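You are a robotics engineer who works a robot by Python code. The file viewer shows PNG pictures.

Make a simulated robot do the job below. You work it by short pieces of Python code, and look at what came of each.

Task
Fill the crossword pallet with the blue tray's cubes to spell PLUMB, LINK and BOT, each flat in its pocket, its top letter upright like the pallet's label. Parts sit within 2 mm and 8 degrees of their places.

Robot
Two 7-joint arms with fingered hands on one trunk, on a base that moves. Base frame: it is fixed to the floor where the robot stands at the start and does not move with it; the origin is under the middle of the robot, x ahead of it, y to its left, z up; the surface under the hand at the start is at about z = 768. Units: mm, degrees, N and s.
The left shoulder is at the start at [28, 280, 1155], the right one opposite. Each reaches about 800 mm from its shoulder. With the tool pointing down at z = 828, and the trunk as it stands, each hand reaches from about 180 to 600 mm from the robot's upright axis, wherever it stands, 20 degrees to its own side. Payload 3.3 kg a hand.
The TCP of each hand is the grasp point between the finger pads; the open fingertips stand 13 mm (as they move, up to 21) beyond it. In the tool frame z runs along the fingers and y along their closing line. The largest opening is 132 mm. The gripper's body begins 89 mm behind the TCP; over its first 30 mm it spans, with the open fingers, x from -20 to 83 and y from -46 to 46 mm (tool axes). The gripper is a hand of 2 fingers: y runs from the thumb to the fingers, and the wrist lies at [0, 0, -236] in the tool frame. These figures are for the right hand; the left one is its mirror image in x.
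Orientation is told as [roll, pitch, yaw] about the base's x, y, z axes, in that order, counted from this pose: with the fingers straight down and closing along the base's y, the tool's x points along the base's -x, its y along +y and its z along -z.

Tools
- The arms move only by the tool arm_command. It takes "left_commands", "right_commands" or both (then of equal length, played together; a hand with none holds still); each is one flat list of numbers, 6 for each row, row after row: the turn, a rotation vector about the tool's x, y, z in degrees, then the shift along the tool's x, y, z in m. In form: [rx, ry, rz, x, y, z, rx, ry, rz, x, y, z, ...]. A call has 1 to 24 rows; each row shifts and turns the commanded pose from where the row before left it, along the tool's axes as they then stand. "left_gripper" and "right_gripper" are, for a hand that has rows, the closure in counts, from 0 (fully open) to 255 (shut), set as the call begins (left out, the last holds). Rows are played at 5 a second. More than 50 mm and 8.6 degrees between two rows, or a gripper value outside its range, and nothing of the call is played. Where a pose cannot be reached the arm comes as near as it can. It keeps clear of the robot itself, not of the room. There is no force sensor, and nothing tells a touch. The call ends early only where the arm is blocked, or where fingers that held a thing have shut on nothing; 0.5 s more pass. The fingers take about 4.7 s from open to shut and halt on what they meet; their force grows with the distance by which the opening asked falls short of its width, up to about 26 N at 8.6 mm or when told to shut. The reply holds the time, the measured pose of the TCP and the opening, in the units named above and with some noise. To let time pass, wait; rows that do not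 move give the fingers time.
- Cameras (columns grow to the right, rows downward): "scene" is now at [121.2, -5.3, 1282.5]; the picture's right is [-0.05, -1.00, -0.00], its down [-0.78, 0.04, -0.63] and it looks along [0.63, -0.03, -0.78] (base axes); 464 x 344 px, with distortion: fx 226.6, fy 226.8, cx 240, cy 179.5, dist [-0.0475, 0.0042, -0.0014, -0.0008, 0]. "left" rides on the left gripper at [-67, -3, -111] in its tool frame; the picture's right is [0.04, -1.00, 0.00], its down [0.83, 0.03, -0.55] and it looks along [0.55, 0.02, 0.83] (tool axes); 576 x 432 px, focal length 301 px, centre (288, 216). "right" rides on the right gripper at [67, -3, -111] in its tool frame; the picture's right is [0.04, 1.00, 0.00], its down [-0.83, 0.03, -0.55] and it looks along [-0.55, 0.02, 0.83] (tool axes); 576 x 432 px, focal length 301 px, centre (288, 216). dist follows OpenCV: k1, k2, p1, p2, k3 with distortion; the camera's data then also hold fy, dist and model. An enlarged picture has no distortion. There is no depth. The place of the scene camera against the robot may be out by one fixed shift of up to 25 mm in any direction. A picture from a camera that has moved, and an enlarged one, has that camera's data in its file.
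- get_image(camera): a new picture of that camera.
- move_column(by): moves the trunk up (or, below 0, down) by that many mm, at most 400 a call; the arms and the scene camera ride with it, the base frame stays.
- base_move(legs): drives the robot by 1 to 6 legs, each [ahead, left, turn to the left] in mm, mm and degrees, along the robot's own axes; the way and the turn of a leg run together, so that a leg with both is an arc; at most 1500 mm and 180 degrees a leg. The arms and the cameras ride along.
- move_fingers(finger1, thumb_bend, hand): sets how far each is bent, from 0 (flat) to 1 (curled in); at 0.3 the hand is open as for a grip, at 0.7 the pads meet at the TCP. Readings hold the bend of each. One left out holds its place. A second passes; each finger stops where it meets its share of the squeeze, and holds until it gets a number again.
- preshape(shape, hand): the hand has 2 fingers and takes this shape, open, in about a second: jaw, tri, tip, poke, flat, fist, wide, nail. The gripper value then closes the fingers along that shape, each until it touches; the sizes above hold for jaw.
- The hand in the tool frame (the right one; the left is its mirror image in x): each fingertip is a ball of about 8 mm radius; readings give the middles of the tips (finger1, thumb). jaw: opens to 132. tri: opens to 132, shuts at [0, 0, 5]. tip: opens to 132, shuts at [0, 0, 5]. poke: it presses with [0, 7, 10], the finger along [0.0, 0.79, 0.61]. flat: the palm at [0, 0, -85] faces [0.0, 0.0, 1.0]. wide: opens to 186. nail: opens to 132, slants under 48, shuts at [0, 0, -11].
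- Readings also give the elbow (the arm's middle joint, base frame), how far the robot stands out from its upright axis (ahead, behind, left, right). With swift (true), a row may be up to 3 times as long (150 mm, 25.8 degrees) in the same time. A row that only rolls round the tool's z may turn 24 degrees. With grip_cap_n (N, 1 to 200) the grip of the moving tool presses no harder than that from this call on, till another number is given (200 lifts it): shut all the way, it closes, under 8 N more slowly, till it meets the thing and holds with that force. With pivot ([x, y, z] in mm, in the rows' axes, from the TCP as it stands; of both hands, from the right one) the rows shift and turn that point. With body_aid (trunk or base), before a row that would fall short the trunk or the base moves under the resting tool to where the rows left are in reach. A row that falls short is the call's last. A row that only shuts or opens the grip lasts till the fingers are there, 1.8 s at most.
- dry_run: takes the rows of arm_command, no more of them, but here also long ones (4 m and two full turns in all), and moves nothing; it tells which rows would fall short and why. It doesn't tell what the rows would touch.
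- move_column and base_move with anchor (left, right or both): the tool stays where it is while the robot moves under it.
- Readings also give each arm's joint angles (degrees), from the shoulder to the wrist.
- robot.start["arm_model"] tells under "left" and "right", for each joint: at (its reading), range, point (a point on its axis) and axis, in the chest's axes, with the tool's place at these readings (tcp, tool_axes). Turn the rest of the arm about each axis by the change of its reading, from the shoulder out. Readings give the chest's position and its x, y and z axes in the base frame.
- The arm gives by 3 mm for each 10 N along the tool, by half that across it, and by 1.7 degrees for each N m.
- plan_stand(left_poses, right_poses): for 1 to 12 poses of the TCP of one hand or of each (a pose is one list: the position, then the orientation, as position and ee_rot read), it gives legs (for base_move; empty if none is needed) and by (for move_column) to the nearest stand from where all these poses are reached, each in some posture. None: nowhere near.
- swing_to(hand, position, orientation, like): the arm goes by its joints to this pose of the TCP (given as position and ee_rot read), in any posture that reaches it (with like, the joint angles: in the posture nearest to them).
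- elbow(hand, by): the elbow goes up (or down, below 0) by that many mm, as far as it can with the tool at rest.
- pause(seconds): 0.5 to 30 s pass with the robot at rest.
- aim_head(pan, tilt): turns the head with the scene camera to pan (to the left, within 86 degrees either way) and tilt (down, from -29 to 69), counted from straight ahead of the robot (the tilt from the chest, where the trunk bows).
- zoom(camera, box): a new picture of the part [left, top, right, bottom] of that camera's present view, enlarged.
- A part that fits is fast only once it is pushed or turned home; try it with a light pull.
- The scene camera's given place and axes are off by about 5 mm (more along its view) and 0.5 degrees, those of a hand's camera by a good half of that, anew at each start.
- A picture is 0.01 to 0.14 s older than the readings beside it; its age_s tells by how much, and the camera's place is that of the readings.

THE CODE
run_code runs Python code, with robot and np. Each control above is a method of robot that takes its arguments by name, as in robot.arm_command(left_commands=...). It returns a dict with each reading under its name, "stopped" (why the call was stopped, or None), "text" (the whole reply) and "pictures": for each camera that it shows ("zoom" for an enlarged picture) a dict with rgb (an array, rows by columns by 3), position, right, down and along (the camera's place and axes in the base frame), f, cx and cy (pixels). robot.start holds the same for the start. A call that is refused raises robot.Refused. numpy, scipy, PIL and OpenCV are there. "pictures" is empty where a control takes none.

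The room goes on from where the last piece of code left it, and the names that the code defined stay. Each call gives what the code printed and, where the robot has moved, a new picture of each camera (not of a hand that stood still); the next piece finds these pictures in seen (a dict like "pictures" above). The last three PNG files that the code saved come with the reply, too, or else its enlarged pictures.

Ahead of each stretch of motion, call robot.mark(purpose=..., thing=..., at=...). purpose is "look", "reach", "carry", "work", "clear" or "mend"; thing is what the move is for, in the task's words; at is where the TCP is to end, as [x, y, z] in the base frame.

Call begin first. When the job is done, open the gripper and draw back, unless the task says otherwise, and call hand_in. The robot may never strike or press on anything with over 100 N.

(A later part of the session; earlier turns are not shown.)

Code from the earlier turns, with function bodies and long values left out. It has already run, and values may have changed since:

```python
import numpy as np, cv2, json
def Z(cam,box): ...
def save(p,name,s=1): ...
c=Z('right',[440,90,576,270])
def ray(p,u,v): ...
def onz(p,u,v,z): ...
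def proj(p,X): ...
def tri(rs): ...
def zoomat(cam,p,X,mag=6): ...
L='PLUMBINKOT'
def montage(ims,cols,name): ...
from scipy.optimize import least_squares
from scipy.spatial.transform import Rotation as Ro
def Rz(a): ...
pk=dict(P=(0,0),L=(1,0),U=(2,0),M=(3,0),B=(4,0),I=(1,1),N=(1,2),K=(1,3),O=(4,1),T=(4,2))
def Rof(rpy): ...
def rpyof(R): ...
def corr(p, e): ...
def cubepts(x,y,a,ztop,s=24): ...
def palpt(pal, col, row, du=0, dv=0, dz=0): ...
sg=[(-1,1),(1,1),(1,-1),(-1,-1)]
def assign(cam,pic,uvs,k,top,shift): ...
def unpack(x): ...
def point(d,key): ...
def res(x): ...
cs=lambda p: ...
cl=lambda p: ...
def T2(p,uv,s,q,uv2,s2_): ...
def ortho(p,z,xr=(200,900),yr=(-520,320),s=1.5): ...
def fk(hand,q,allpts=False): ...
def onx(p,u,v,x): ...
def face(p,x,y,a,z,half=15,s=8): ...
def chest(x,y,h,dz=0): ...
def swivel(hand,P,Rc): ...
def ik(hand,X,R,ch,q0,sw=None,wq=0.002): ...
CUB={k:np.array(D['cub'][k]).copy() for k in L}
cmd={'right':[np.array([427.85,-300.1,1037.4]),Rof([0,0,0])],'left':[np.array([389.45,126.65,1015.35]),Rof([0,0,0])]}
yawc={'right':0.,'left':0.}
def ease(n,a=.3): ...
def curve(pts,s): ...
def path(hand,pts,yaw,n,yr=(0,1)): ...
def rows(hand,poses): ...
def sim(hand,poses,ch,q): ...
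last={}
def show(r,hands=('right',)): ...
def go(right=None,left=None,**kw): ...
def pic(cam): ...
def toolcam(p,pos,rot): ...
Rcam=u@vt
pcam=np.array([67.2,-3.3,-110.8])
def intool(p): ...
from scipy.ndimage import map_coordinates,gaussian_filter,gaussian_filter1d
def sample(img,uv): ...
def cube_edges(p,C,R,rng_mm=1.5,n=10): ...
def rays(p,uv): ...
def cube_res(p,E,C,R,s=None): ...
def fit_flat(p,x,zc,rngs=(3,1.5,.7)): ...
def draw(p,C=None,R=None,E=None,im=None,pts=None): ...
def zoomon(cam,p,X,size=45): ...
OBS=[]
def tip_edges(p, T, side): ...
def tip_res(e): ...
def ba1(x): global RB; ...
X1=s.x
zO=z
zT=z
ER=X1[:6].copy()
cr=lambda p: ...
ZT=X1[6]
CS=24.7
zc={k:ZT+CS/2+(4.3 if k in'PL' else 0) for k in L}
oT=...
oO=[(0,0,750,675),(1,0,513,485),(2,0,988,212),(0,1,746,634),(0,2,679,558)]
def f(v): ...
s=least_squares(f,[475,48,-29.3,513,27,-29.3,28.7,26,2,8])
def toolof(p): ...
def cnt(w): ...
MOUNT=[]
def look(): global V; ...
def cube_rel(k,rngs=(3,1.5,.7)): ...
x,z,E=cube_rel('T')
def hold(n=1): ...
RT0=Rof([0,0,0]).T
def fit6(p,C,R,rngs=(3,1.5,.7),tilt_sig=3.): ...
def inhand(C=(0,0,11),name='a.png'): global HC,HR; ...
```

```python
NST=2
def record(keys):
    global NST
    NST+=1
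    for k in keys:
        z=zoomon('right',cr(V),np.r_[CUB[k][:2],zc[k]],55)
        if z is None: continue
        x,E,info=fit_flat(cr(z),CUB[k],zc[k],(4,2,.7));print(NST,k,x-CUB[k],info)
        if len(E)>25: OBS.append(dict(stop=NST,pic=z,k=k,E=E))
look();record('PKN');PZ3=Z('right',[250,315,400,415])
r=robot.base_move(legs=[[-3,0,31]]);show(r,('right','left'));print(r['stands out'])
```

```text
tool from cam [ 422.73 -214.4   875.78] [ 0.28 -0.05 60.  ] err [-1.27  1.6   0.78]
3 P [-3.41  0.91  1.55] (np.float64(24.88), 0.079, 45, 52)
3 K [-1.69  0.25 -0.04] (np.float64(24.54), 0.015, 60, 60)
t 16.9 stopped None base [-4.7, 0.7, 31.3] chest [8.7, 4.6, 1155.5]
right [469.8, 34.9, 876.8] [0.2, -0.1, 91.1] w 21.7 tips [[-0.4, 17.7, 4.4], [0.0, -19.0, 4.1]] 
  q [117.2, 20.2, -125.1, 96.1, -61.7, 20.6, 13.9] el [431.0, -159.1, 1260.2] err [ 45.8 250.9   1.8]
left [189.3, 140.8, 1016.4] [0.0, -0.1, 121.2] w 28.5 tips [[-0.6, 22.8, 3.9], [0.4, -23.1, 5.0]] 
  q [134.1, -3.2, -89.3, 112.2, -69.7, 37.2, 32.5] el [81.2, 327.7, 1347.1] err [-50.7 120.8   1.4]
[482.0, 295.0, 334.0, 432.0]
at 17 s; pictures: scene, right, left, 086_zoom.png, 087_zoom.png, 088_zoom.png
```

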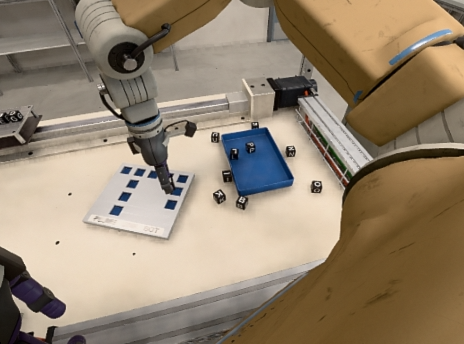

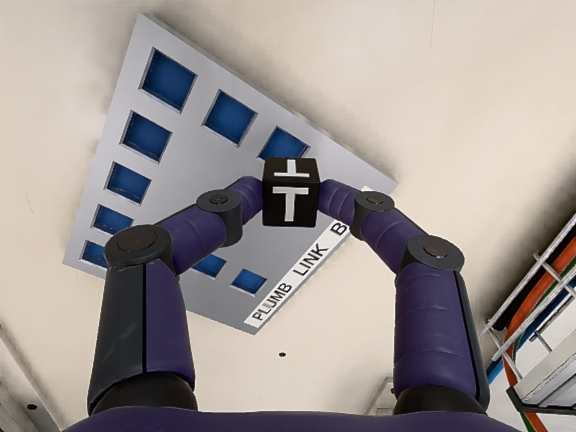

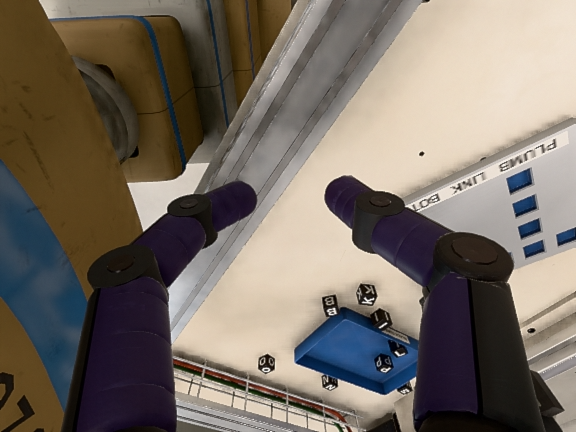

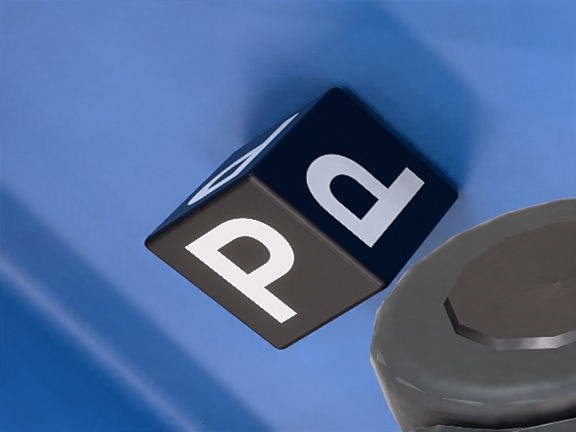

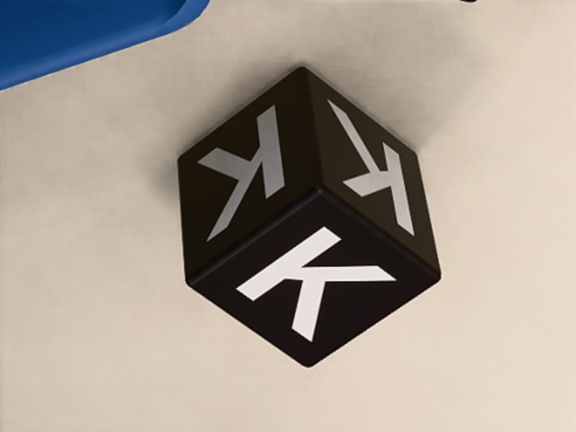

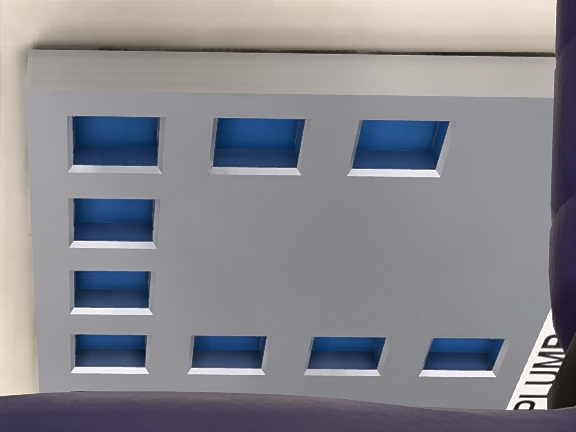

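```python
BASE=np.array([2.0,-0.8,0.1])
def rebase():
    global BASE
    nb=np.array(last['robot x, y, heading']);dh=nb[2]-BASE[2]
    for h in cmd:
        X=Rz(dh)@(cmd[h][0]-np.r_[BASE[:2],0])+np.r_[nb[:2],0];cmd[h]=[X,Rz(dh)@cmd[h][1]];yawc[h]+=dh
    BASE=nb
rebase();print(cmd['right'][0],yawc)
PAL=np.array([636.3,158.,-29.3,783.5,43.78]);PW=26.34;CH=1.5
SG=np.array(sg,float)
def pk_pts(pal,col,row,j,lev,pw=None):
    pw=pw or PW;hw=pw/2+CH*(1-lev);j=np.asarray(j,int)%4
    loc=np.stack([-row*pal[4]+SG[j,1]*hw,-(col*pal[4]+SG[j,0]*hw),-CH*lev+0*SG[j,0]],-1)
    return loc@Rz(pal[2]).T+[pal[0],pal[1],pal[3]]
def pal_edges(p,pal,keys,rng_mm,n=8):
    rgb=gaussian_filter(p['rgb'].astype(float),(.7,.7,0));img=rgb[...,0];Hh,W=img.shape;out=[]
    for k in keys:
        col,row=pk[k];C=palpt(pal,col,row);dz=(C-p['position'])@p['along']
        if dz<30: continue
        sc_=p['f']/dz;cen=proj(p,C)[0]
        for j in range(4):
            o_=(pk_pts(pal,col,row,[j,j+1],0).mean(0)-C);v=p['position']-(C+o_);o_/=np.linalg.norm(o_)
            lev=0 if v@o_>v[2] else 1
            uv=proj(p,pk_pts(pal,col,row,[j,j+1],lev));d=uv[1]-uv[0];nn=np.array([d[1],-d[0]])/np.linalg.norm(d)
            if nn@(uv[0]-cen)<0: nn=-nn
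            for t in np.linspace(.12,.88,n):
                s=np.arange(-max(rng_mm*sc_,2.5),max(rng_mm*sc_,2.5),.25);P=uv[0]+t*d+s[:,None]*nn
                if P.min()<3 or P[:,0].max()>W-4 or P[:,1].max()>Hh-4: continue
                w=max(2.5,.3*sc_);g=gaussian_filter1d(sample(img,P),3,order=1,mode='nearest')
                ci=np.stack([sample(rgb[...,c_],P-nn*w) for c_ in range(3)],1);co=np.stack([sample(rgb[...,c_],P+nn*w) for c_ in range(3)],1)
                ok=(ci[:,2]>1.55*ci[:,0]+8)&(ci[:,1]>ci[:,0]+8)&(co[:,2]<1.4*co[:,0])&(co[:,0]>70)&(co[:,1]>co[:,0]-8)
                ok[1:-1]&=(g[1:-1]>=g[2:])&(g[1:-1]>=g[:-2]);ok[[0,-1]]=False
                if ok.any():
                    m=np.argmax(np.where(ok,g,-9));out.append((col,row,j,lev,*P[m]))
    return np.array(out).reshape(-1,6)
def pal_res(p,E,pal,pw=None):
    A=pk_pts(pal,E[:,0],E[:,1],E[:,2],E[:,3],pw);B=pk_pts(pal,E[:,0],E[:,1],E[:,2]+1,E[:,3],pw)
    nn=np.cross(rays(p,E[:,4:]),B-A);nn/=np.linalg.norm(nn,axis=1)[:,None]
    return np.sum(nn*(p['position']-A),1)
def fit_cam_pal(pics,keys,rngs=(4,1.5,.6),sp=1.5,sa=.12):
    """correction of this stop's camera pose from the pocket edges"""
    e=np.zeros(6)
    for rg in rngs:
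        Es=[pal_edges(corr(p,ER+e),PAL,keys,rg) for p in pics]
        f=lambda e:np.concatenate([pal_res(corr(p,ER+e),E,PAL) for p,E in zip(pics,Es) if len(E)]+[.1*e[:3]/sp*.5,.1*e[3:]/sa])
        s=least_squares(f,e,loss='soft_l1' if rg>2 else 'cauchy',f_scale=max(rg/8,.15));e=s.x
    Es=[E[np.abs(pal_res(corr(p,ER+e),E,PAL))<.4] if len(E) else E for p,E in zip(pics,Es)]
    print('pallet fit e',e,'n',[len(E) for E in Es],'rms',np.sqrt(np.median(s.fun[:-6]**2)).round(3))
    return e,Es
look()
pics=[zoomon('right',cr(V),palpt(PAL,*pk[k]),55) for k in 'BOMULK']
POBS=[]
e,Es=fit_cam_pal(pics,L);NST+=1
for p,E in zip(pics,Es): POBS.append(dict(stop=NST,pic=p,E=E))
montage([draw(p,E=E) for p,E in zip(pics,Es)],3,'a.png')
for st,p in((0,c),(1,zO),(3,PZ3)):
    e,Es=fit_cam_pal([p],L);POBS.append(dict(stop=st,pic=p,E=Es[0]))
def BA():
    global ER,ZT,CS,PAL,PW,zc,DZ
    ns=NST+1
    def f(x):
        r=[];st=x[45:].reshape(-1,6)
        for o_ in OBS:
            k=o_['k'];i=L.index(k);v=x[15+3*i:18+3*i]
            r.append(cube_res(corr(o_['pic'],x[:6]+st[o_['stop']]),o_['E'],np.r_[v[:2],x[6]+x[7]/2+(x[8] if k in'PL' else 0)],Rz(v[2]),x[7])/.2)
        for o_ in POBS:
            if len(o_['E']): r.append(pal_res(corr(o_['pic'],x[:6]+st[o_['stop']]),o_['E'],x[9:14],x[14])/.25)
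        r+=[x[:3]/3,x[3:6]/.3,[(x[6]-768)/2],(st/([.9]*3+[.1]*3)).ravel(),tip_res(x[:6])/1.5]
        return np.concatenate(r)
    x0=np.r_[ER,ZT,CS,4.3,PAL,PW,np.concatenate([CUB[k] for k in L]),np.zeros(6*ns)]
    s=least_squares(f,x0,loss='soft_l1',f_scale=2);x=s.x
    ER=x[:6].copy();ZT,CS,DZ=x[6:9];PAL=x[9:14].copy();PW=x[14]
    for i,k in enumerate(L): CUB[k]=x[15+3*i:18+3*i].copy()
    zc={k:ZT+CS/2+(DZ if k in'PL' else 0) for k in L}
    print(x[:15],np.sqrt(np.diag(np.linalg.inv(s.jac.T@s.jac)))[:15],x[45:].reshape(-1,6),sep='\n')
BA();inhand(name='b.png');print(palpt(PAL,*pk['T']))
```

```text
[467.74  35.23 875.  ] {'right': np.float64(91.2), 'left': np.float64(121.2)}
tool from cam [470.34  34.88 875.42] [ 0.24 -0.09 91.11] err [ 2.6  -0.35  0.42]
pallet fit e [-0.36 -0.8  -2.39  0.07  0.   -0.01] n [34, 36, 49, 61, 53, 41] rms 0.029
pallet fit e [-0.32  0.15 -1.47  0.08 -0.12  0.06] n [196] rms 0.122
pallet fit e [ 0.53 -0.57 -0.91  0.03 -0.08  0.04] n [49] rms 0.014
pallet fit e [-1.01 -0.38 -2.04  0.01 -0.07  0.03] n [288] rms 0.069
[ -0.76  -0.05  -4.69  -0.32   0.05  -0.01 767.41  24.78   4.29 635.22 158.05 -29.27 783.68  43.69  26.23]
[0.39 0.49 0.89 0.06 0.12 0.17 1.07 0.08 0.2  1.36 1.63 0.2  1.05 0.14 0.09]
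[[ 0.21 -0.21  0.63  0.06 -0.01  0.08]
 [ 1.44 -0.67  0.63 -0.08 -0.03  0.01]
 [-0.6   0.03 -0.82 -0.   -0.01  0.  ]
 [-0.63  0.41 -0.32 -0.03  0.   -0.03]
 [ 0.14 -0.2  -0.72  0.03  0.06 -0.06]]
in hand [-0.07 -0.37 10.53] rot [ 0.3  -0.39 -0.16] (0.015, 73, 74, 6)
[473.56  48.32 783.68]
at 17 s; pictures: a.png, b.png
```

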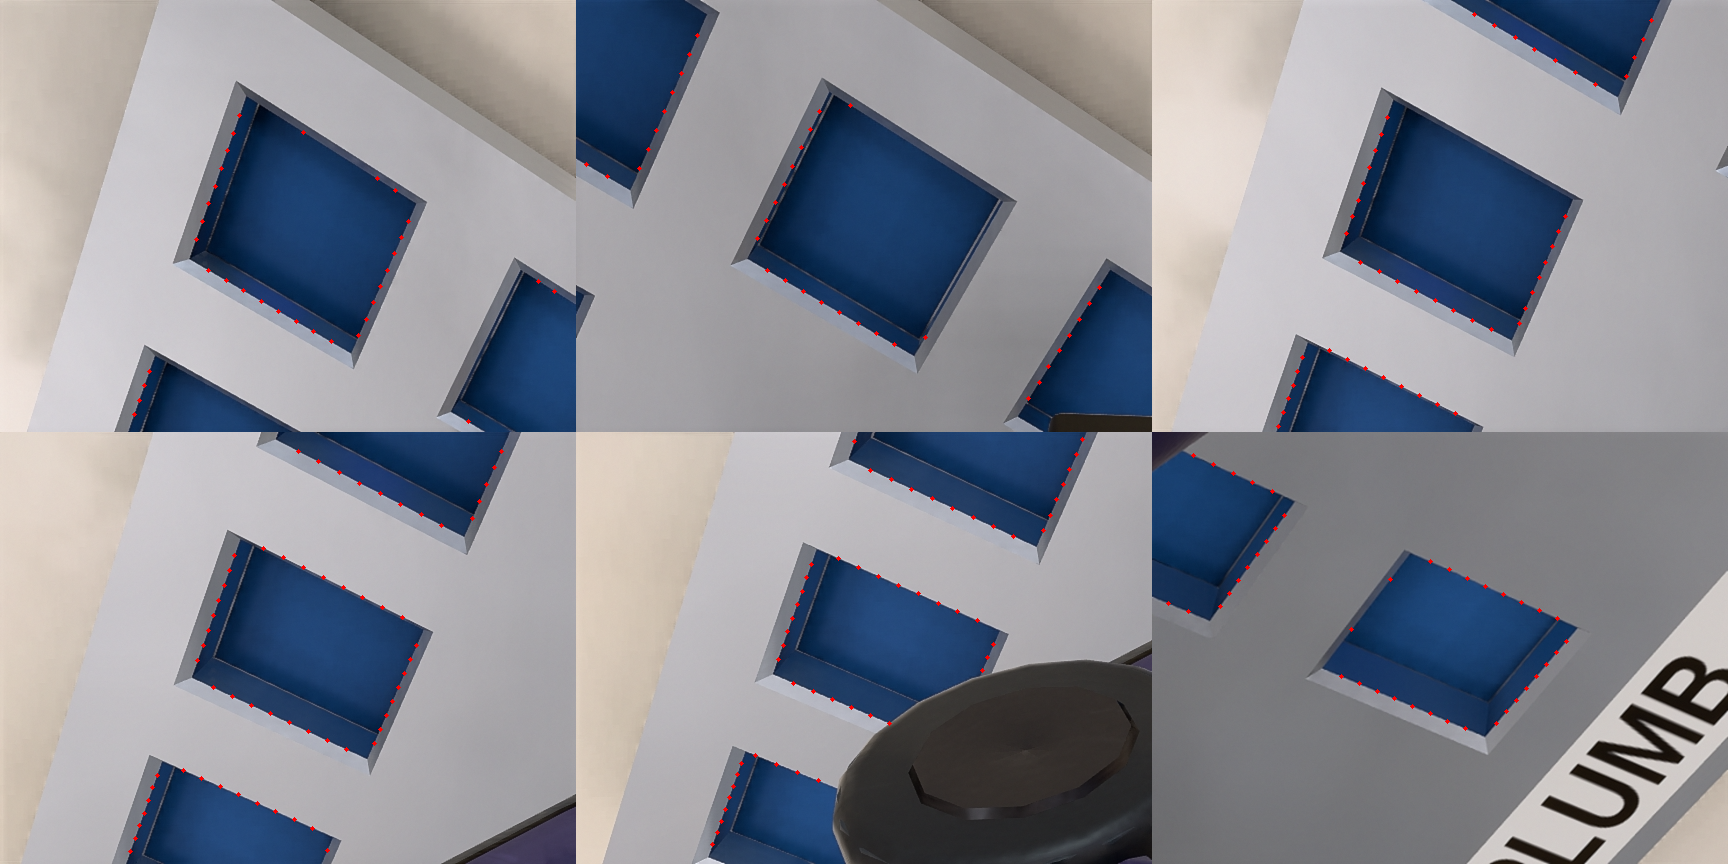

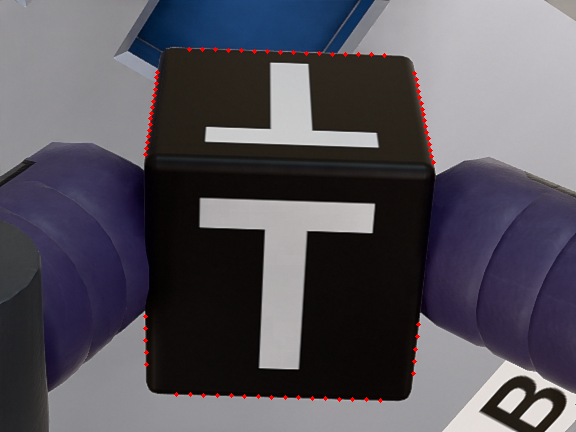

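```python
import inspect
FILLED=[]
def over(k,save_='a.png',cube=True,keys=None):
    """pose of the held cube against pocket k, from the hand camera alone"""
    global TX,TR,OFF,EP
    look();X,R=toolof(V)
    free=keys or [j for j in L if j not in FILLED]
    free=sorted(free,key=lambda j:np.linalg.norm(palpt(PAL,*pk[j])-V['position']))
    pics=[p for p in(zoomon('right',cr(V),palpt(PAL,*pk[j]),55) for j in free[:7]) if p is not None]
    e,Es=fit_cam_pal(pics,free);EP=e
    q=corr(V,ER+e);t=corr(intool(V),ER);ax=lambda p:np.stack([p['right'],p['down'],p['along']],1)
    TR=ax(q)@ax(t).T;TX=q['position']-TR@t['position'];OFF=TX-cmd['right'][0]
    print('tool by pallet',TX,rpyof(TR),'off',OFF)
    if save_: montage([draw(p,E=E) for p,E in zip(pics,Es)][:6],3,save_)
    if not cube: return
    inhand(HC,name='b.png')
    C=TX+TR@HC;Rw=TR@HR;bot=C-Rw[:,2]*CS/2;d=bot-palpt(PAL,*pk[k])
    dy=(np.degrees(np.arctan2(Rw[1,0],Rw[0,0]))-PAL[2]+45)%90-45
    print('cube bottom - pocket mouth',d,'yaw err',round(dy,2),'tilt',np.degrees(Rw[:2,2]))
    return d,dy
r=go(path('right',[(471.5,48.6,850),(471.5,48.6,813)],150.6,10))
d,dy=over('T')
```

```text
t 19.3 stopped None base [-4.7, 0.7, 31.2] chest [8.3, 3.7, 1154.5]
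right [475.2, 48.7, 815.2] [0.2, -0.2, 150.5] w 21.7 tips [[-0.4, 17.7, 4.4], [0.0, -19.0, 4.1]] 
  q [108.0, 16.5, -126.9, 88.9, -58.0, 15.7, -47.5] el [437.2, -131.9, 1214.4] err [3.7 0.1 2.2]
["right joints allow a turn about the tool's z of: [230.0, -130.0]"]
tool from cam [473.22  48.35 815.13] [  0.19  -0.1  150.54] err [ 1.72 -0.25  2.13]
pallet fit e [ 0.79 -1.23  0.45  0.   -0.    0.01] n [19, 3] rms 0.009
tool by pallet [473.56  47.29 814.06] [  0.2   -0.09 150.53] off [ 2.06 -1.31  1.06]
in hand [-0.11 -0.44 10.58] rot [ 0.68 -0.17 -0.01] (0.037, 71, 74, 6)
cube bottom - pocket mouth [ 0.09 -0.5   7.41] yaw err -0.19 tilt [-0.01 -0.55]
at 19 s; pictures: scene, right, a.png, b.png
```

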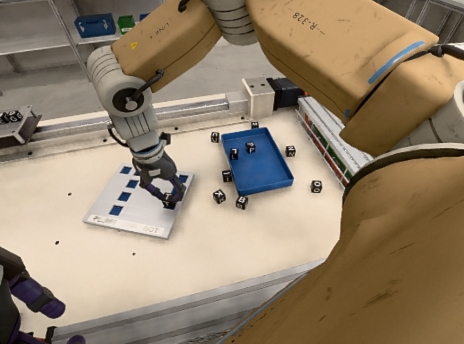

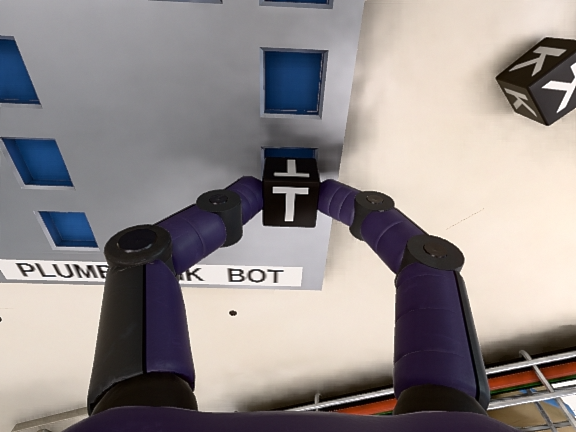

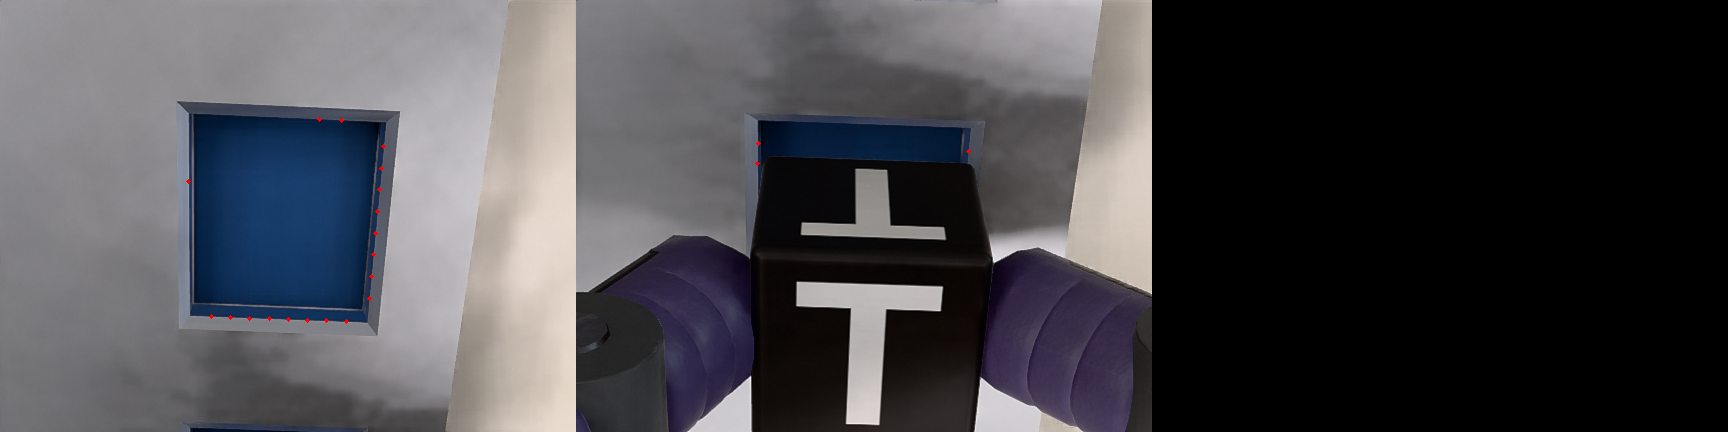

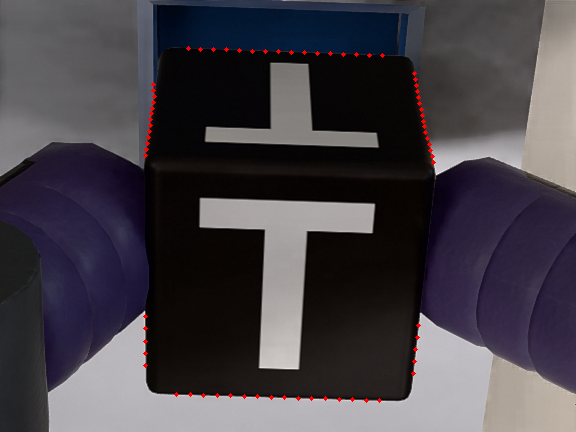

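```python
def pal_edges(p,pal,keys,rng_mm,n=8):
    rgb=gaussian_filter(p['rgb'].astype(float),(.7,.7,0));img=rgb[...,0];Hh,W=img.shape;out=[]
    for k in keys:
        col,row=pk[k];C=palpt(pal,col,row);dz=(C-p['position'])@p['along']
        if dz<30: continue
        sc_=p['f']/dz;cen=proj(p,C)[0]
        for j in range(4):
            o_=(pk_pts(pal,col,row,[j,j+1],0).mean(0)-C);v=p['position']-(C+o_);o_/=np.linalg.norm(o_)
            lev=0 if v@o_>v[2] else 1
            uv=proj(p,pk_pts(pal,col,row,[j,j+1],lev));d=uv[1]-uv[0];nn=np.array([d[1],-d[0]])/np.linalg.norm(d)
            if nn@(uv[0]-cen)<0: nn=-nn
            for t in np.linspace(.08,.92,n):
                s=np.arange(-max(rng_mm*sc_,2.5),max(rng_mm*sc_,2.5),.25);P=uv[0]+t*d+s[:,None]*nn
                if P.min()<3 or P[:,0].max()>W-4 or P[:,1].max()>Hh-4: continue
                w=2.5;g=gaussian_filter1d(sample(img,P),3,order=1,mode='nearest')
                ci=np.stack([sample(rgb[...,c_],P-nn*w) for c_ in range(3)],1);co=np.stack([sample(rgb[...,c_],P+nn*max(w,.5*sc_)) for c_ in range(3)],1)
                ok=(ci[:,2]>1.5*ci[:,0]+8)&(ci[:,1]>ci[:,0]+6)&(co[:,2]<1.6*co[:,0]+5)&(co[:,0]>ci[:,0]+22)&(co[:,0]>35)&(co[:,1]>co[:,0]-6)
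                ok[1:-1]&=(g[1:-1]>=g[2:])&(g[1:-1]>=g[:-2]);ok[[0,-1]]=False
                if ok.any():
                    m=np.argmax(np.where(ok,g,-9));out.append((col,row,j,lev,*P[m]))
    return np.array(out).reshape(-1,6)
PLACED={}   # k -> (centre, yaw) of seated cubes, used as further landmarks
def visible(p,X,m=8):
    uv=proj(p,X)[0];return (X-p['position'])@p['along']>30 and m<uv[0]<576-m and m<uv[1]<400
def locate(save_='a.png',skip=()):
    global TX,TR,OFF,EP
    look();q=cr(V)
    ks=sorted([j for j in L if visible(q,palpt(PAL,*pk[j]),-5) and j not in skip and (j not in FILLED or j in PLACED)],key=lambda j:np.linalg.norm(palpt(PAL,*pk[j])-q['position']))[:8]
    def zz(j):
        X=palpt(PAL,*pk[j])+[0,0,8*(j in FILLED)];dz=(X-q['position'])@q['along']
        return zoomat('right',q,X,float(np.clip(432/(50*q['f']/dz*np.linalg.norm(X-q['position'])/dz),1,7)))
    pics=[zz(j) for j in ks];e=np.zeros(6)
    def edges(p,j,rg):
        if j not in FILLED: return pal_edges(p,PAL,[j],rg)
        C,a_=PLACED[j];E=cube_edges(p,C,Rz(a_),rg,8);return E[(E[:,0]<4)|(E[:,1]<4)]
    def rs(p,j,E):
        return pal_res(p,E,PAL) if j not in FILLED else .5*cube_res(p,E,PLACED[j][0],Rz(PLACED[j][1]))
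    for rg in(4,2,1,.5):
        Es=[edges(corr(p,ER+e),j,rg) for p,j in zip(pics,ks)]
        f=lambda e:np.concatenate([rs(corr(p,ER+e),j,E) for p,j,E in zip(pics,ks,Es) if len(E)]+[.05*e[:3]/1.5,.1*e[3:]/.12])
        s=least_squares(f,e,loss='soft_l1' if rg>2 else 'cauchy',f_scale=max(rg/8,.12));e=s.x
    Es=[E[np.abs(rs(corr(p,ER+e),j,E))<.2] if len(E) else E for p,j,E in zip(pics,ks,Es)]
    print('fit e',e,{j:len(E) for j,E in zip(ks,Es)},'med',np.median(np.abs(s.fun[:-6])).round(3));EP=e
    q=corr(V,ER+e);t=corr(intool(V),ER);ax=lambda p:np.stack([p['right'],p['down'],p['along']],1)
    TR=ax(q)@ax(t).T;TX=q['position']-TR@t['position'];OFF=TX-cmd['right'][0]
    print('tool by pallet',TX,rpyof(TR),'off',OFF)
    if save_: montage([cv2.resize(draw(p,E=E),None,fx=.7,fy=.7,interpolation=cv2.INTER_AREA) for p,E in zip(pics,Es)][:6],3,save_)
def over(k,save_='a.png',remeasure=True):
    locate(save_)
    if remeasure: inhand(HC,name='b.png')
    C=TX+TR@HC;Rw=TR@HR;bot=C-Rw[:,2]*CS/2;d=bot-palpt(PAL,*pk[k])
    dy=(np.degrees(np.arctan2(Rw[1,0],Rw[0,0]))-PAL[2]+45)%90-45
    print('cube bottom - pocket mouth',d,'yaw err',round(dy,2),'tilt',np.degrees(Rw[:2,2]))
    return d,dy
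d,dy=over('T')
```

```text
tool from cam [473.22  48.35 815.13] [  0.19  -0.1  150.54] err [ 1.72 -0.25  2.13]
fit e [ 0.31 -0.67 -0.37  0.08  0.15  0.03] {'O': 28, 'T': 12, 'I': 16, 'N': 32, 'K': 25} med 0.055
tool by pallet [473.74  47.33 814.97] [  0.33  -0.01 150.6 ] off [ 2.24 -1.27  1.97]
in hand [-0.11 -0.44 10.59] rot [ 0.69 -0.19 -0.01] (0.038, 71, 74, 6)
cube bottom - pocket mouth [ 0.27 -0.51  8.31] yaw err -0.12 tilt [-0.   -0.41]
at 19 s; pictures: a.png, b.png
```

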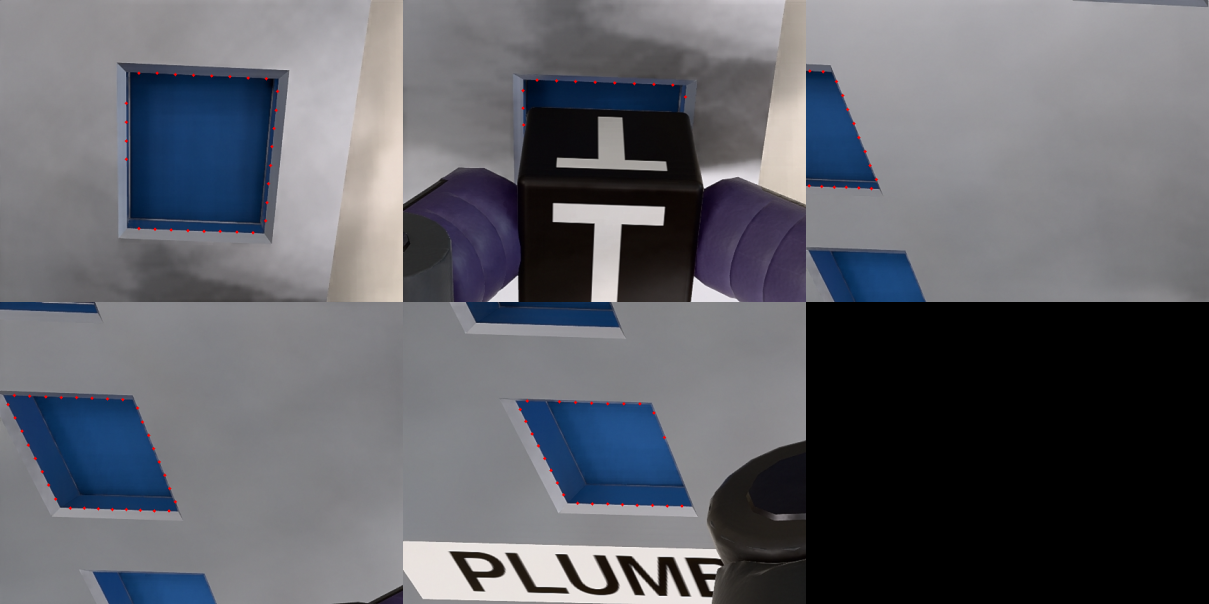

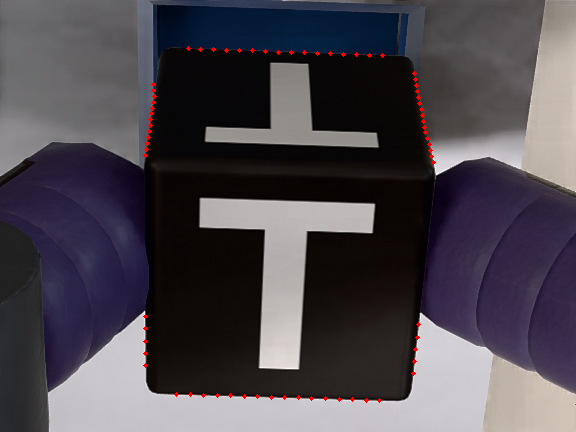

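```python
def insert(d,dy,depth=7.8,n=6):
    X=cmd['right'][0]-d
    return go(path('right',[X+[0,0,max(d[2]-2,2)],X-[0,0,depth]],yawc['right']-dy,n,yr=(0,.35)))
r=insert(d,dy)
d,dy=over('T')
```

```text
t 20.7 stopped None base [-4.6, 0.7, 31.2] chest [8.3, 3.7, 1154.5]
right [474.5, 48.5, 797.8] [0.2, -0.3, 150.4] w 21.7 tips [[-0.3, 16.8, 5.5], [0.0, -19.0, 4.1]] 
  q [105.7, 16.0, -127.5, 87.6, -56.8, 14.3, -47.8] el [439.4, -132.3, 1203.6] err [ 3.27 -0.61  0.91]
["right joints allow a turn about the tool's z of: [230.0, -130.0]"]
tool from cam [472.55  47.79 799.13] [  0.25  -0.18 150.47] err [ 1.32 -1.32  2.24]
fit e [ 0.24 -0.62  0.55  0.1  -0.06 -0.07] {'O': 31, 'T': 0, 'N': 20, 'K': 26} med 0.049
tool by pallet [472.87  47.51 798.2 ] [  0.17  -0.09 150.5 ] off [ 1.64 -1.6   1.31]
in hand [-0.72 -0.74 11.06] rot [ 4.41 -3.21  2.62] (0.03, 35, 40, 4)
cube bottom - pocket mouth [-1.12  1.31 -8.88] yaw err -2.74 tilt [ 0.65 -5.32]
at 21 s; pictures: scene, right, a.png, b.png
```

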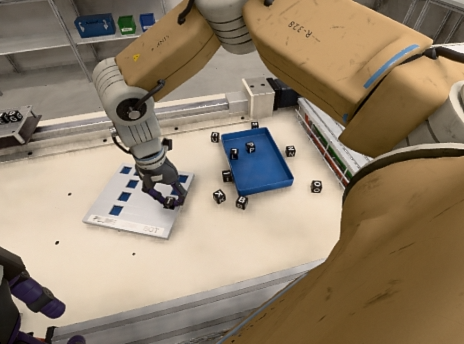

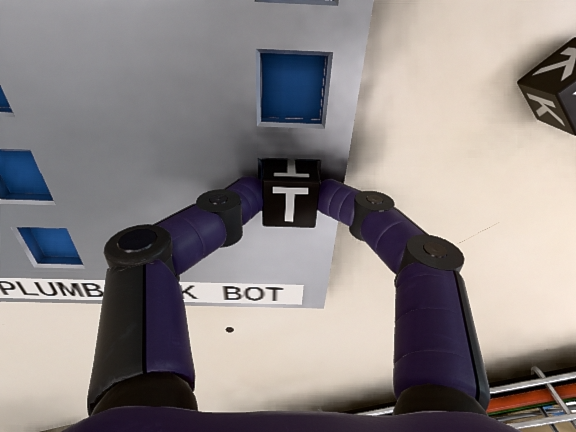

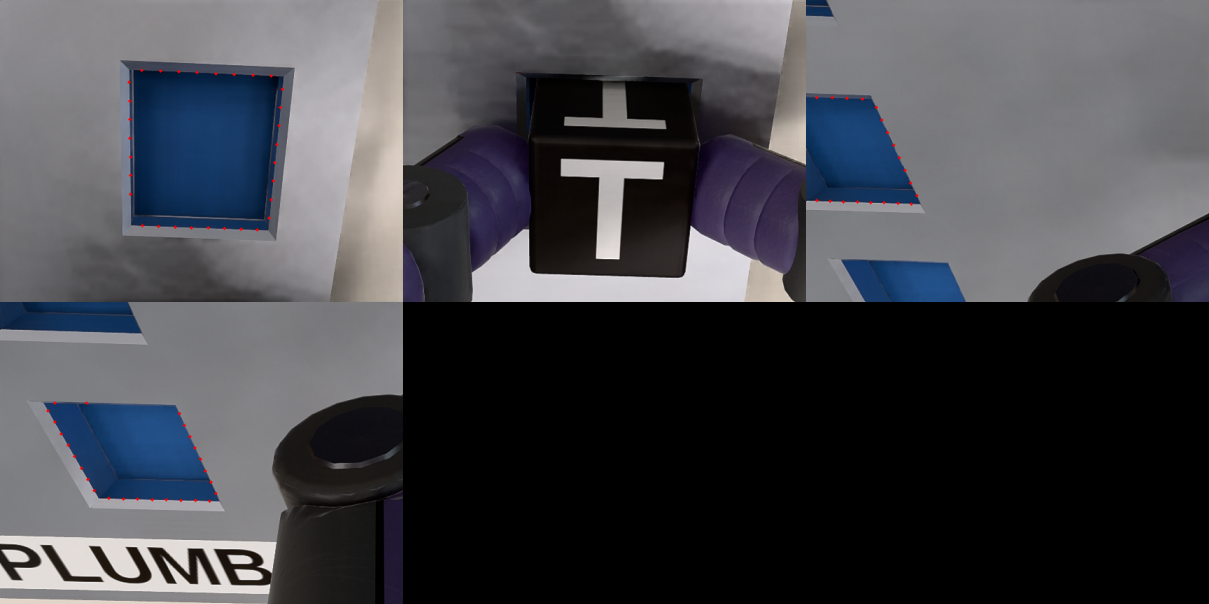

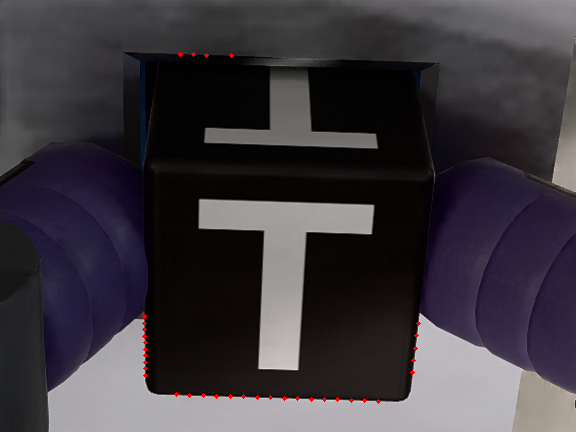

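```python
GZ=10.8  # cube centre beyond the TCP at the pinch
def nrows(pts,yaw,yr,vmax=38,nmin=6):
    for n in range(nmin,40):
        ps=path('right',pts,yaw,n,yr);P=np.array([cmd['right'][0]]+[p[0] for p in ps]);Y=np.array([yawc['right']]+[p[1] for p in ps])
        if np.linalg.norm(np.diff(P,axis=0),axis=1).max()<=vmax and np.abs(np.diff(Y)).max()<=8.55: return ps
def arc(X,yaw,ztop,lead=3,tail=0,vmax=38,n=None):
    """up, across and down in one flowing path; the hand turns from row `lead` on"""
    A=cmd['right'][0];X=np.array(X,float);dy=yaw-yawc['right']
    pts=[A,[A[0],A[1],(A[2]+ztop)/2],[A[0],A[1],ztop],A*[.7,.7,0]+X*[.3,.3,0]+[0,0,ztop],A*[.3,.3,0]+X*[.7,.7,0]+[0,0,ztop],[X[0],X[1],ztop],X]
    for n in range(n or 8,45):
        P=curve(pts,ease(n,.35));m=n-lead-tail
        Y=yawc['right']+dy*np.r_[np.zeros(lead),ease(m,1.6/m),np.ones(tail)]
        if np.linalg.norm(np.diff(np.vstack([A,P]),axis=0),axis=1).max()<=vmax and np.abs(np.diff(Y)).max()<=8.55: break
    return [(P[i],Y[i]) for i in range(n)]
def play(ps,**kw):
    if len(ps)<=24: return go(ps,**kw)
    r=go(ps[:len(ps)-24],**kw)
    if r['stopped']: return r
    return go(ps[len(ps)-24:])
def up(dz,n=3):
    return [(cmd['right'][0]+[0,0,dz*s],yawc['right']) for s in ease(n)]
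def release(k,w=35,dz=26):
    robot.mark(purpose='clear',thing='cube '+k,at=[float(v) for v in cmd['right'][0]+[0,0,dz]])
    r=go(hold(),right_gripper=cnt(w));FILLED.append(k)
    return go(up(dz))
def aim(k):
    look();z=zoomon('right',cr(V),np.r_[CUB[k][:2],zc[k]],50);p=cr(z)
    x,E,info=fit_flat(p,CUB[k],zc[k],(5,2.5,1.2,.7))
    s=least_squares(lambda v:np.r_[cube_res(p,E,v[:3],Rz(v[3])),.12*(v[2]-zc[k])],np.r_[x[:2],zc[k],x[2]],loss='cauchy',f_scale=.15).x
    X,R=toolof(z);dyaw=(s[3]-rpyof(R)[2]+45)%90-45
    dX=s[:3]+[0,0,GZ]-X
    print(k,'cube',s,info,'move',dX,'turn',round(dyaw,2));save(draw(p,E=E),'a.png')
    return dX,dyaw
def reach(k,yaw,w=36,hov=38,ztop=850,**kw):
    G=np.r_[CUB[k][:2],zc[k]+GZ];robot.mark(purpose='reach',thing='cube '+k,at=[float(v) for v in G])
    ps=arc(G+[0,0,hov]-OFF,yaw,ztop,lead=0,**kw)
    t=robot.dry_run(right_commands=rows('right',ps[-24:])[0])['text']
    if 'every row is in reach' not in t: print(t);return
    return play(ps,right_gripper=cnt(w))
release('T')
locate(None);z=zoomon('right',cr(V),palpt(PAL,*pk['T'])+[0,0,6],50);save(z,'c.png')
def seated(k,name='c.png'):
    z=zoomon('right',cr(V),palpt(PAL,*pk[k])+[0,0,6],50);p=corr(z,ER+EP)
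    v0=np.r_[palpt(PAL,*pk[k])+[0,0,CS/2-8.2],PAL[2]];v=v0.copy()
    for rg in(2,1,.5):
        E=cube_edges(p,v[:3],Rz(v[3]),rg,12);E=E[(E[:,0]<4)&(E[:,1]<4)]
        v=least_squares(lambda v:np.r_[cube_res(p,E,v[:3],Rz(v[3])),.02*(v-v0)*[1,1,10,1]],v,loss='cauchy',f_scale=.15).x
    print(k,'seated offset',v-v0,len(E));PLACED[k]=(v[:3],v[3])
    if name: save(draw(p,E=E),name)
seated('T')
r=reach('B',CUB['B'][2]+180)
dX,dyaw=aim('B')
```

```text
t 21.7 stopped None base [-4.7, 0.7, 31.2] chest [8.4, 3.7, 1154.5]
right [474.9, 48.7, 797.9] [0.2, -0.3, 150.4] w 35.7 tips [[-0.8, 26.2, 4.8], [-0.6, -26.1, 4.0]] 
  q [105.7, 16.0, -127.5, 87.6, -56.8, 14.3, -47.8] el [439.4, -132.3, 1203.6] err [ 3.67 -0.41  1.01]
["right joints allow a turn about the tool's z of: [230.0, -130.0]"]
t 22.7 stopped None base [-4.7, 0.7, 31.2] chest [8.3, 3.6, 1154.5]
right [474.2, 49.5, 824.9] [0.2, -0.3, 150.4] w 36.1 tips [[-0.8, 26.2, 4.8], [-0.6, -26.1, 4.0]] 
  q [109.0, 16.7, -126.0, 89.3, -59.1, 16.4, -47.3] el [434.7, -135.2, 1220.9] err [2.97 0.39 2.01]
["right joints allow a turn about the tool's z of: [230.0, -130.0]"]
tool from cam [472.22  47.07 824.14] [  0.27  -0.19 150.48] err [ 0.99 -2.05  1.25]
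fit e [-4.5   0.83 -1.77 -0.06  0.85  0.4 ] {'O': 16, 'I': 19, 'N': 32, 'K': 26} med 0.043
tool by pallet [473.51  49.19 826.17] [  1.2   -0.21 150.61] off [2.28 0.08 3.28]
T seated offset [ 0.08  0.02  2.01 -0.2 ] 29
t 24.9 stopped None base [-4.7, 0.7, 31.2] chest [8.8, 3.1, 1155.9]
right [423.1, -130.9, 824.1] [0.1, 0.0, 134.6] w 36.3 tips [[-0.8, 26.2, 4.8], [-0.6, -26.1, 4.0]] 
  q [113.1, 52.7, -125.3, 129.3, -68.0, -1.7, -31.0] el [437.4, -314.8, 1207.1] err [ 2.48 -1.97 -1.22]
["right joints allow a turn about the tool's z of: [200.0, -140.0]"]
tool from cam [ 422.36 -130.34  824.47] [  0.17  -0.05 134.6 ] err [ 1.74 -1.41 -0.86]
B cube [ 422.01 -128.93  779.68  -45.13] (np.float64(24.76), 0.019, 60, 60) move [ -0.35   1.41 -33.99] turn 0.27
at 25 s; pictures: scene, right, c.png, a.png
```

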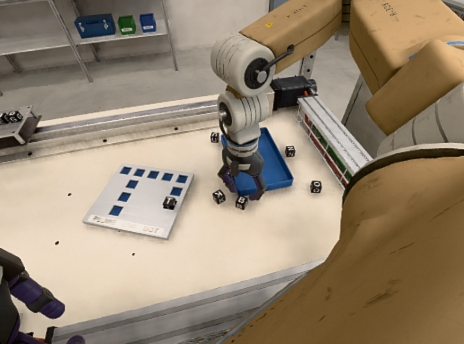

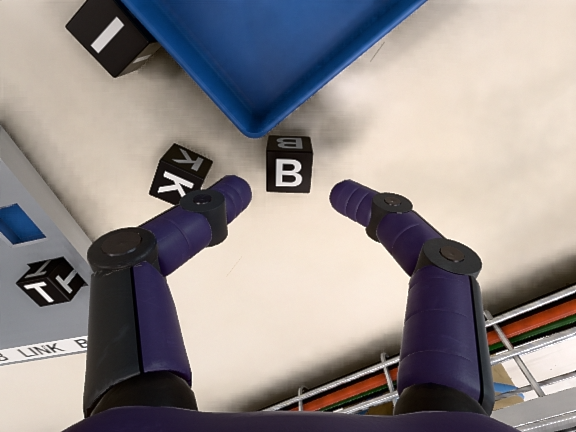

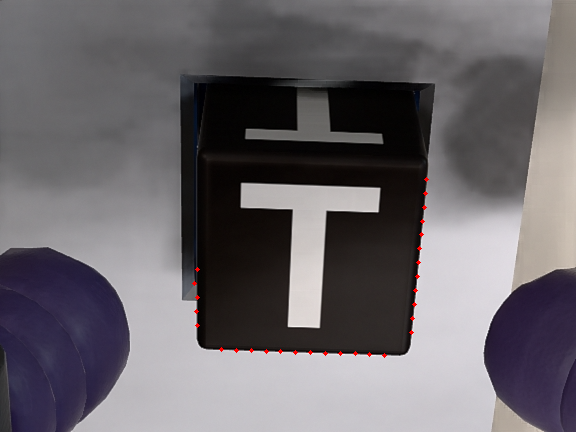

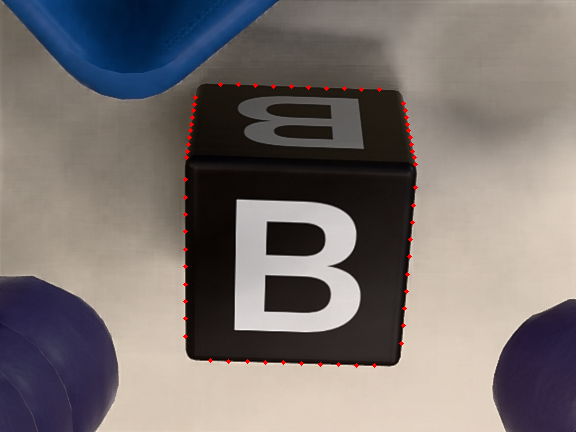

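```python
PLACED.pop('T')
def rob(r,c): return np.sign(r)*c*np.sqrt(np.log1p((r/c)**2))
def locate(save_='a.png',skip=()):
    global TX,TR,OFF,EP,LOC
    look();q=cr(V)
    ks=sorted([j for j in L if visible(q,palpt(PAL,*pk[j]),-5) and j not in skip and (j not in FILLED or j in PLACED)],key=lambda j:np.linalg.norm(palpt(PAL,*pk[j])-q['position']))[:9]
    def zz(j):
        X=palpt(PAL,*pk[j])+[0,0,8*(j in FILLED)];dz=(X-q['position'])@q['along']
        return zoomat('right',q,X,float(np.clip(432/(50*q['f']/dz*np.linalg.norm(X-q['position'])/dz),1,7)))
    pics=[zz(j) for j in ks];e=np.zeros(6)
    def edges(p,j,rg):
        if j not in FILLED: return pal_edges(p,PAL,[j],rg)
        C,a_=PLACED[j];E=cube_edges(p,C,Rz(a_),rg,8);return E[(E[:,0]<4)&(E[:,1]<4)]
    def rs(p,j,E):
        return pal_res(p,E,PAL) if j not in FILLED else .6*cube_res(p,E,PLACED[j][0],Rz(PLACED[j][1]))
    for rg,c_ in((4,1),(2.5,.4),(1.5,.2),(.6,.15)):
        Es=[edges(corr(p,ER+e),j,rg) for p,j in zip(pics,ks)]
        f=lambda e:np.concatenate([rob(rs(corr(p,ER+e),j,E),c_) for p,j,E in zip(pics,ks,Es) if len(E)]+[max(c_,.2)*e[:3]/1.5,max(c_,.2)*e[3:]/.12])
        s=least_squares(f,e);e=s.x
    n0=[len(E) for E in Es]
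    Es=[E[np.abs(rs(corr(p,ER+e),j,E))<.25] if len(E) else E for p,j,E in zip(pics,ks,Es)]
    print('fit e',e,' '.join(f'{j}{len(E)}/{n}' for j,E,n in zip(ks,Es,n0)),'med',np.median(np.abs(s.fun[:-6])).round(3));EP=e;LOC=(pics,ks,Es)
    q=corr(V,ER+e);t=corr(intool(V),ER);ax=lambda p:np.stack([p['right'],p['down'],p['along']],1)
    TR=ax(q)@ax(t).T;TX=q['position']-TR@t['position'];OFF=TX-cmd['right'][0]
    print('tool by pallet',TX,rpyof(TR),'off',OFF)
    if save_: montage([cv2.resize(draw(p,E=E),None,fx=.7,fy=.7,interpolation=cv2.INTER_AREA) for p,E in zip(pics,Es)][:6],3,save_)
def down(dX,dyaw,n=5,**kw):
    X=cmd['right'][0]+dX
    return go(path('right',[X+[0,0,-dX[2]*.6],X],yawc['right']+dyaw,n,yr=(0,.4)),**kw)
def pinch(): return go(hold(),right_gripper=255,grip_cap_n=10)
def carry(k,yaw,ztop=850,hov=8,**kw):
    G=palpt(PAL,*pk[k])+[0,0,CS/2+GZ];robot.mark(purpose='carry',thing='cube '+k,at=[float(v) for v in G-[0,0,8]])
    ps=arc(G+[0,0,hov]-OFF,yaw,ztop,**kw)
    if len(ps)<=24:
        t=robot.dry_run(right_commands=rows('right',ps)[0])['text']
        if 'every row is in reach' not in t: print(t);return
    return play(ps)
OFF=np.array([2,-1.3,1.2])
down(dX+[0,0,-.5],dyaw);inhand(name=None)
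assert np.abs(HC-[0,-.4,GZ]).max()<2.2
pinch();inhand(name=None)
r=carry('B',150.8,n=14)
d,dy=over('B');seated('T')
```

```text
t 26.4 stopped None base [-4.6, 0.7, 31.2] chest [9.0, 3.1, 1156.2]
right [423.1, -129.3, 794.1] [0.1, -0.1, 135.2] w 36.3 tips [[-0.8, 26.2, 4.8], [-0.6, -26.1, 4.0]] 
  q [104.5, 52.4, -122.4, 126.1, -67.3, -6.9, -33.7] el [444.9, -310.1, 1181.0] err [ 2.83 -1.78  3.26]
["right joints allow a turn about the tool's z of: [200.0, -140.0]"]
in hand [ 1.07  0.06 13.75] rot [0.25 0.18 0.2 ] (0.031, 93, 93, 6)
Traceback (most recent call last):
  File "code31", line 40, in <module>
    assert np.abs(HC-[0,-.4,GZ]).max()<2.2
           ^^^^^^^^^^^^^^^^^^^^^^^^^^^^^^^
AssertionError
at 26 s; pictures: scene, right, 135_zoom.png
```

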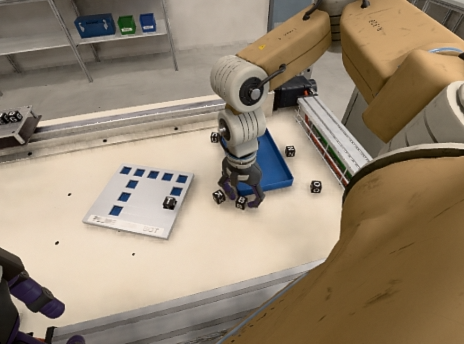

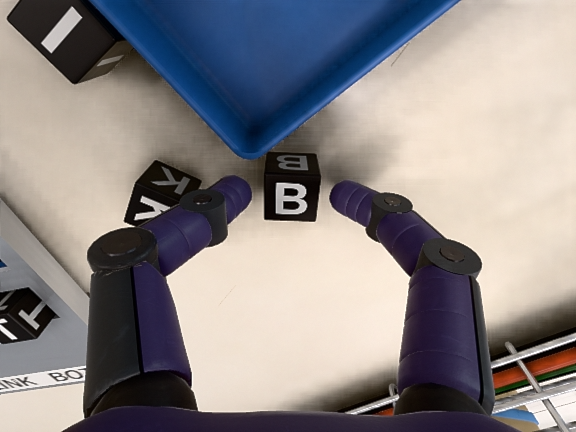

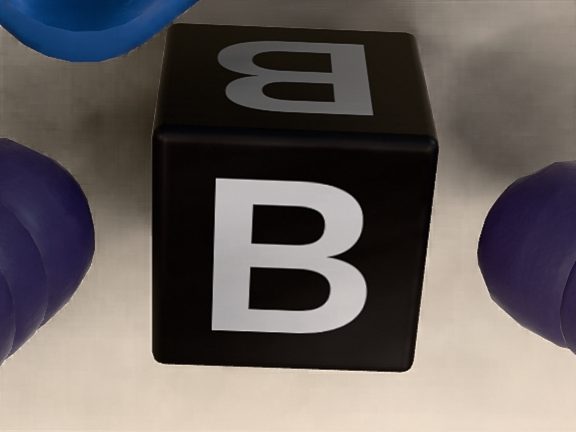

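```python
def trim(tol=1.4):
    e=HC-[0,-.3,GZ]
    if np.abs(e).max()>tol:
        go([(cmd['right'][0]+cmd['right'][1]@e,yawc['right'])]);inhand(name=None)
trim()
assert np.abs(HC-[0,-.4,GZ]).max()<2.0
pinch();inhand(name=None)
r=carry('B',150.8,n=14)
d,dy=over('B');seated('T')
```

```text
t 27.6 stopped None base [-4.7, 0.7, 31.2] chest [8.9, 3.2, 1156.4]
right [423.8, -128.9, 788.6] [0.1, -0.1, 135.2] w 36.3 tips [[-0.8, 26.2, 4.8], [-0.6, -26.1, 4.0]] 
  q [103.6, 52.2, -122.6, 125.4, -66.7, -7.5, -34.3] el [447.0, -308.4, 1180.6] err [ 3.03 -0.37  0.72]
["right joints allow a turn about the tool's z of: [210.0, -140.0]"]
in hand [0.83 0.74 9.49] rot [0.13 0.19 0.15] (0.035, 89, 89, 6)
t 28.7 stopped None base [-4.7, 0.7, 31.2] chest [8.9, 3.1, 1156.4]
right [423.8, -128.9, 788.6] [0.1, -0.1, 135.2] w 22.3 tips [[0.0, 16.5, 4.8], [0.7, -18.2, 4.6]] 
  q [103.6, 52.2, -122.6, 125.4, -66.7, -7.5, -34.3] el [447.0, -308.4, 1180.6] err [ 3.03 -0.37  0.72]
["right joints allow a turn about the tool's z of: [210.0, -140.0]"]
in hand [ 0.71 -0.58  9.01] rot [-0.6   0.44  0.07] (0.045, 57, 57, 6)
t 31.9 stopped None base [-4.7, 0.7, 31.2] chest [6.9, 5.6, 1155.0]
right [551.1, 7.5, 815.7] [0.4, -0.2, 150.6] w 22.3 tips [[0.0, 16.5, 4.8], [0.7, -18.2, 4.6]] 
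  q [102.8, 22.5, -122.8, 71.6, -65.5, 18.2, -69.3] el [449.0, -160.0, 1188.7] err [3.31 0.6  2.03]
["right joints allow a turn about the tool's z of: [250.0, -110.0]"]
tool from cam [550.71   7.3  814.71] [  0.35  -0.25 150.55] err [2.92 0.4  1.04]
fit e [-0.21  0.31  0.23  0.03  0.05 -0.13] B13/13 M26/28 U32/32 O16/20 L25/32 I24/32 N20/20 K6/6 med 0.03
tool by pallet [550.46   7.54 814.66] [  0.32  -0.22 150.69] off [2.68 0.63 0.99]
in hand [ 0.83 -0.61  8.82] rot [-0.31 -0.1   0.19] (0.028, 64, 67, 6)
cube bottom - pocket mouth [1.52 1.94 9.77] yaw err -0.23 tilt [0.59 0.39]
T seated offset [-0.35 -0.31 -0.02 -0.07] 34
at 32 s; pictures: scene, right, a.png, b.png, c.png
```

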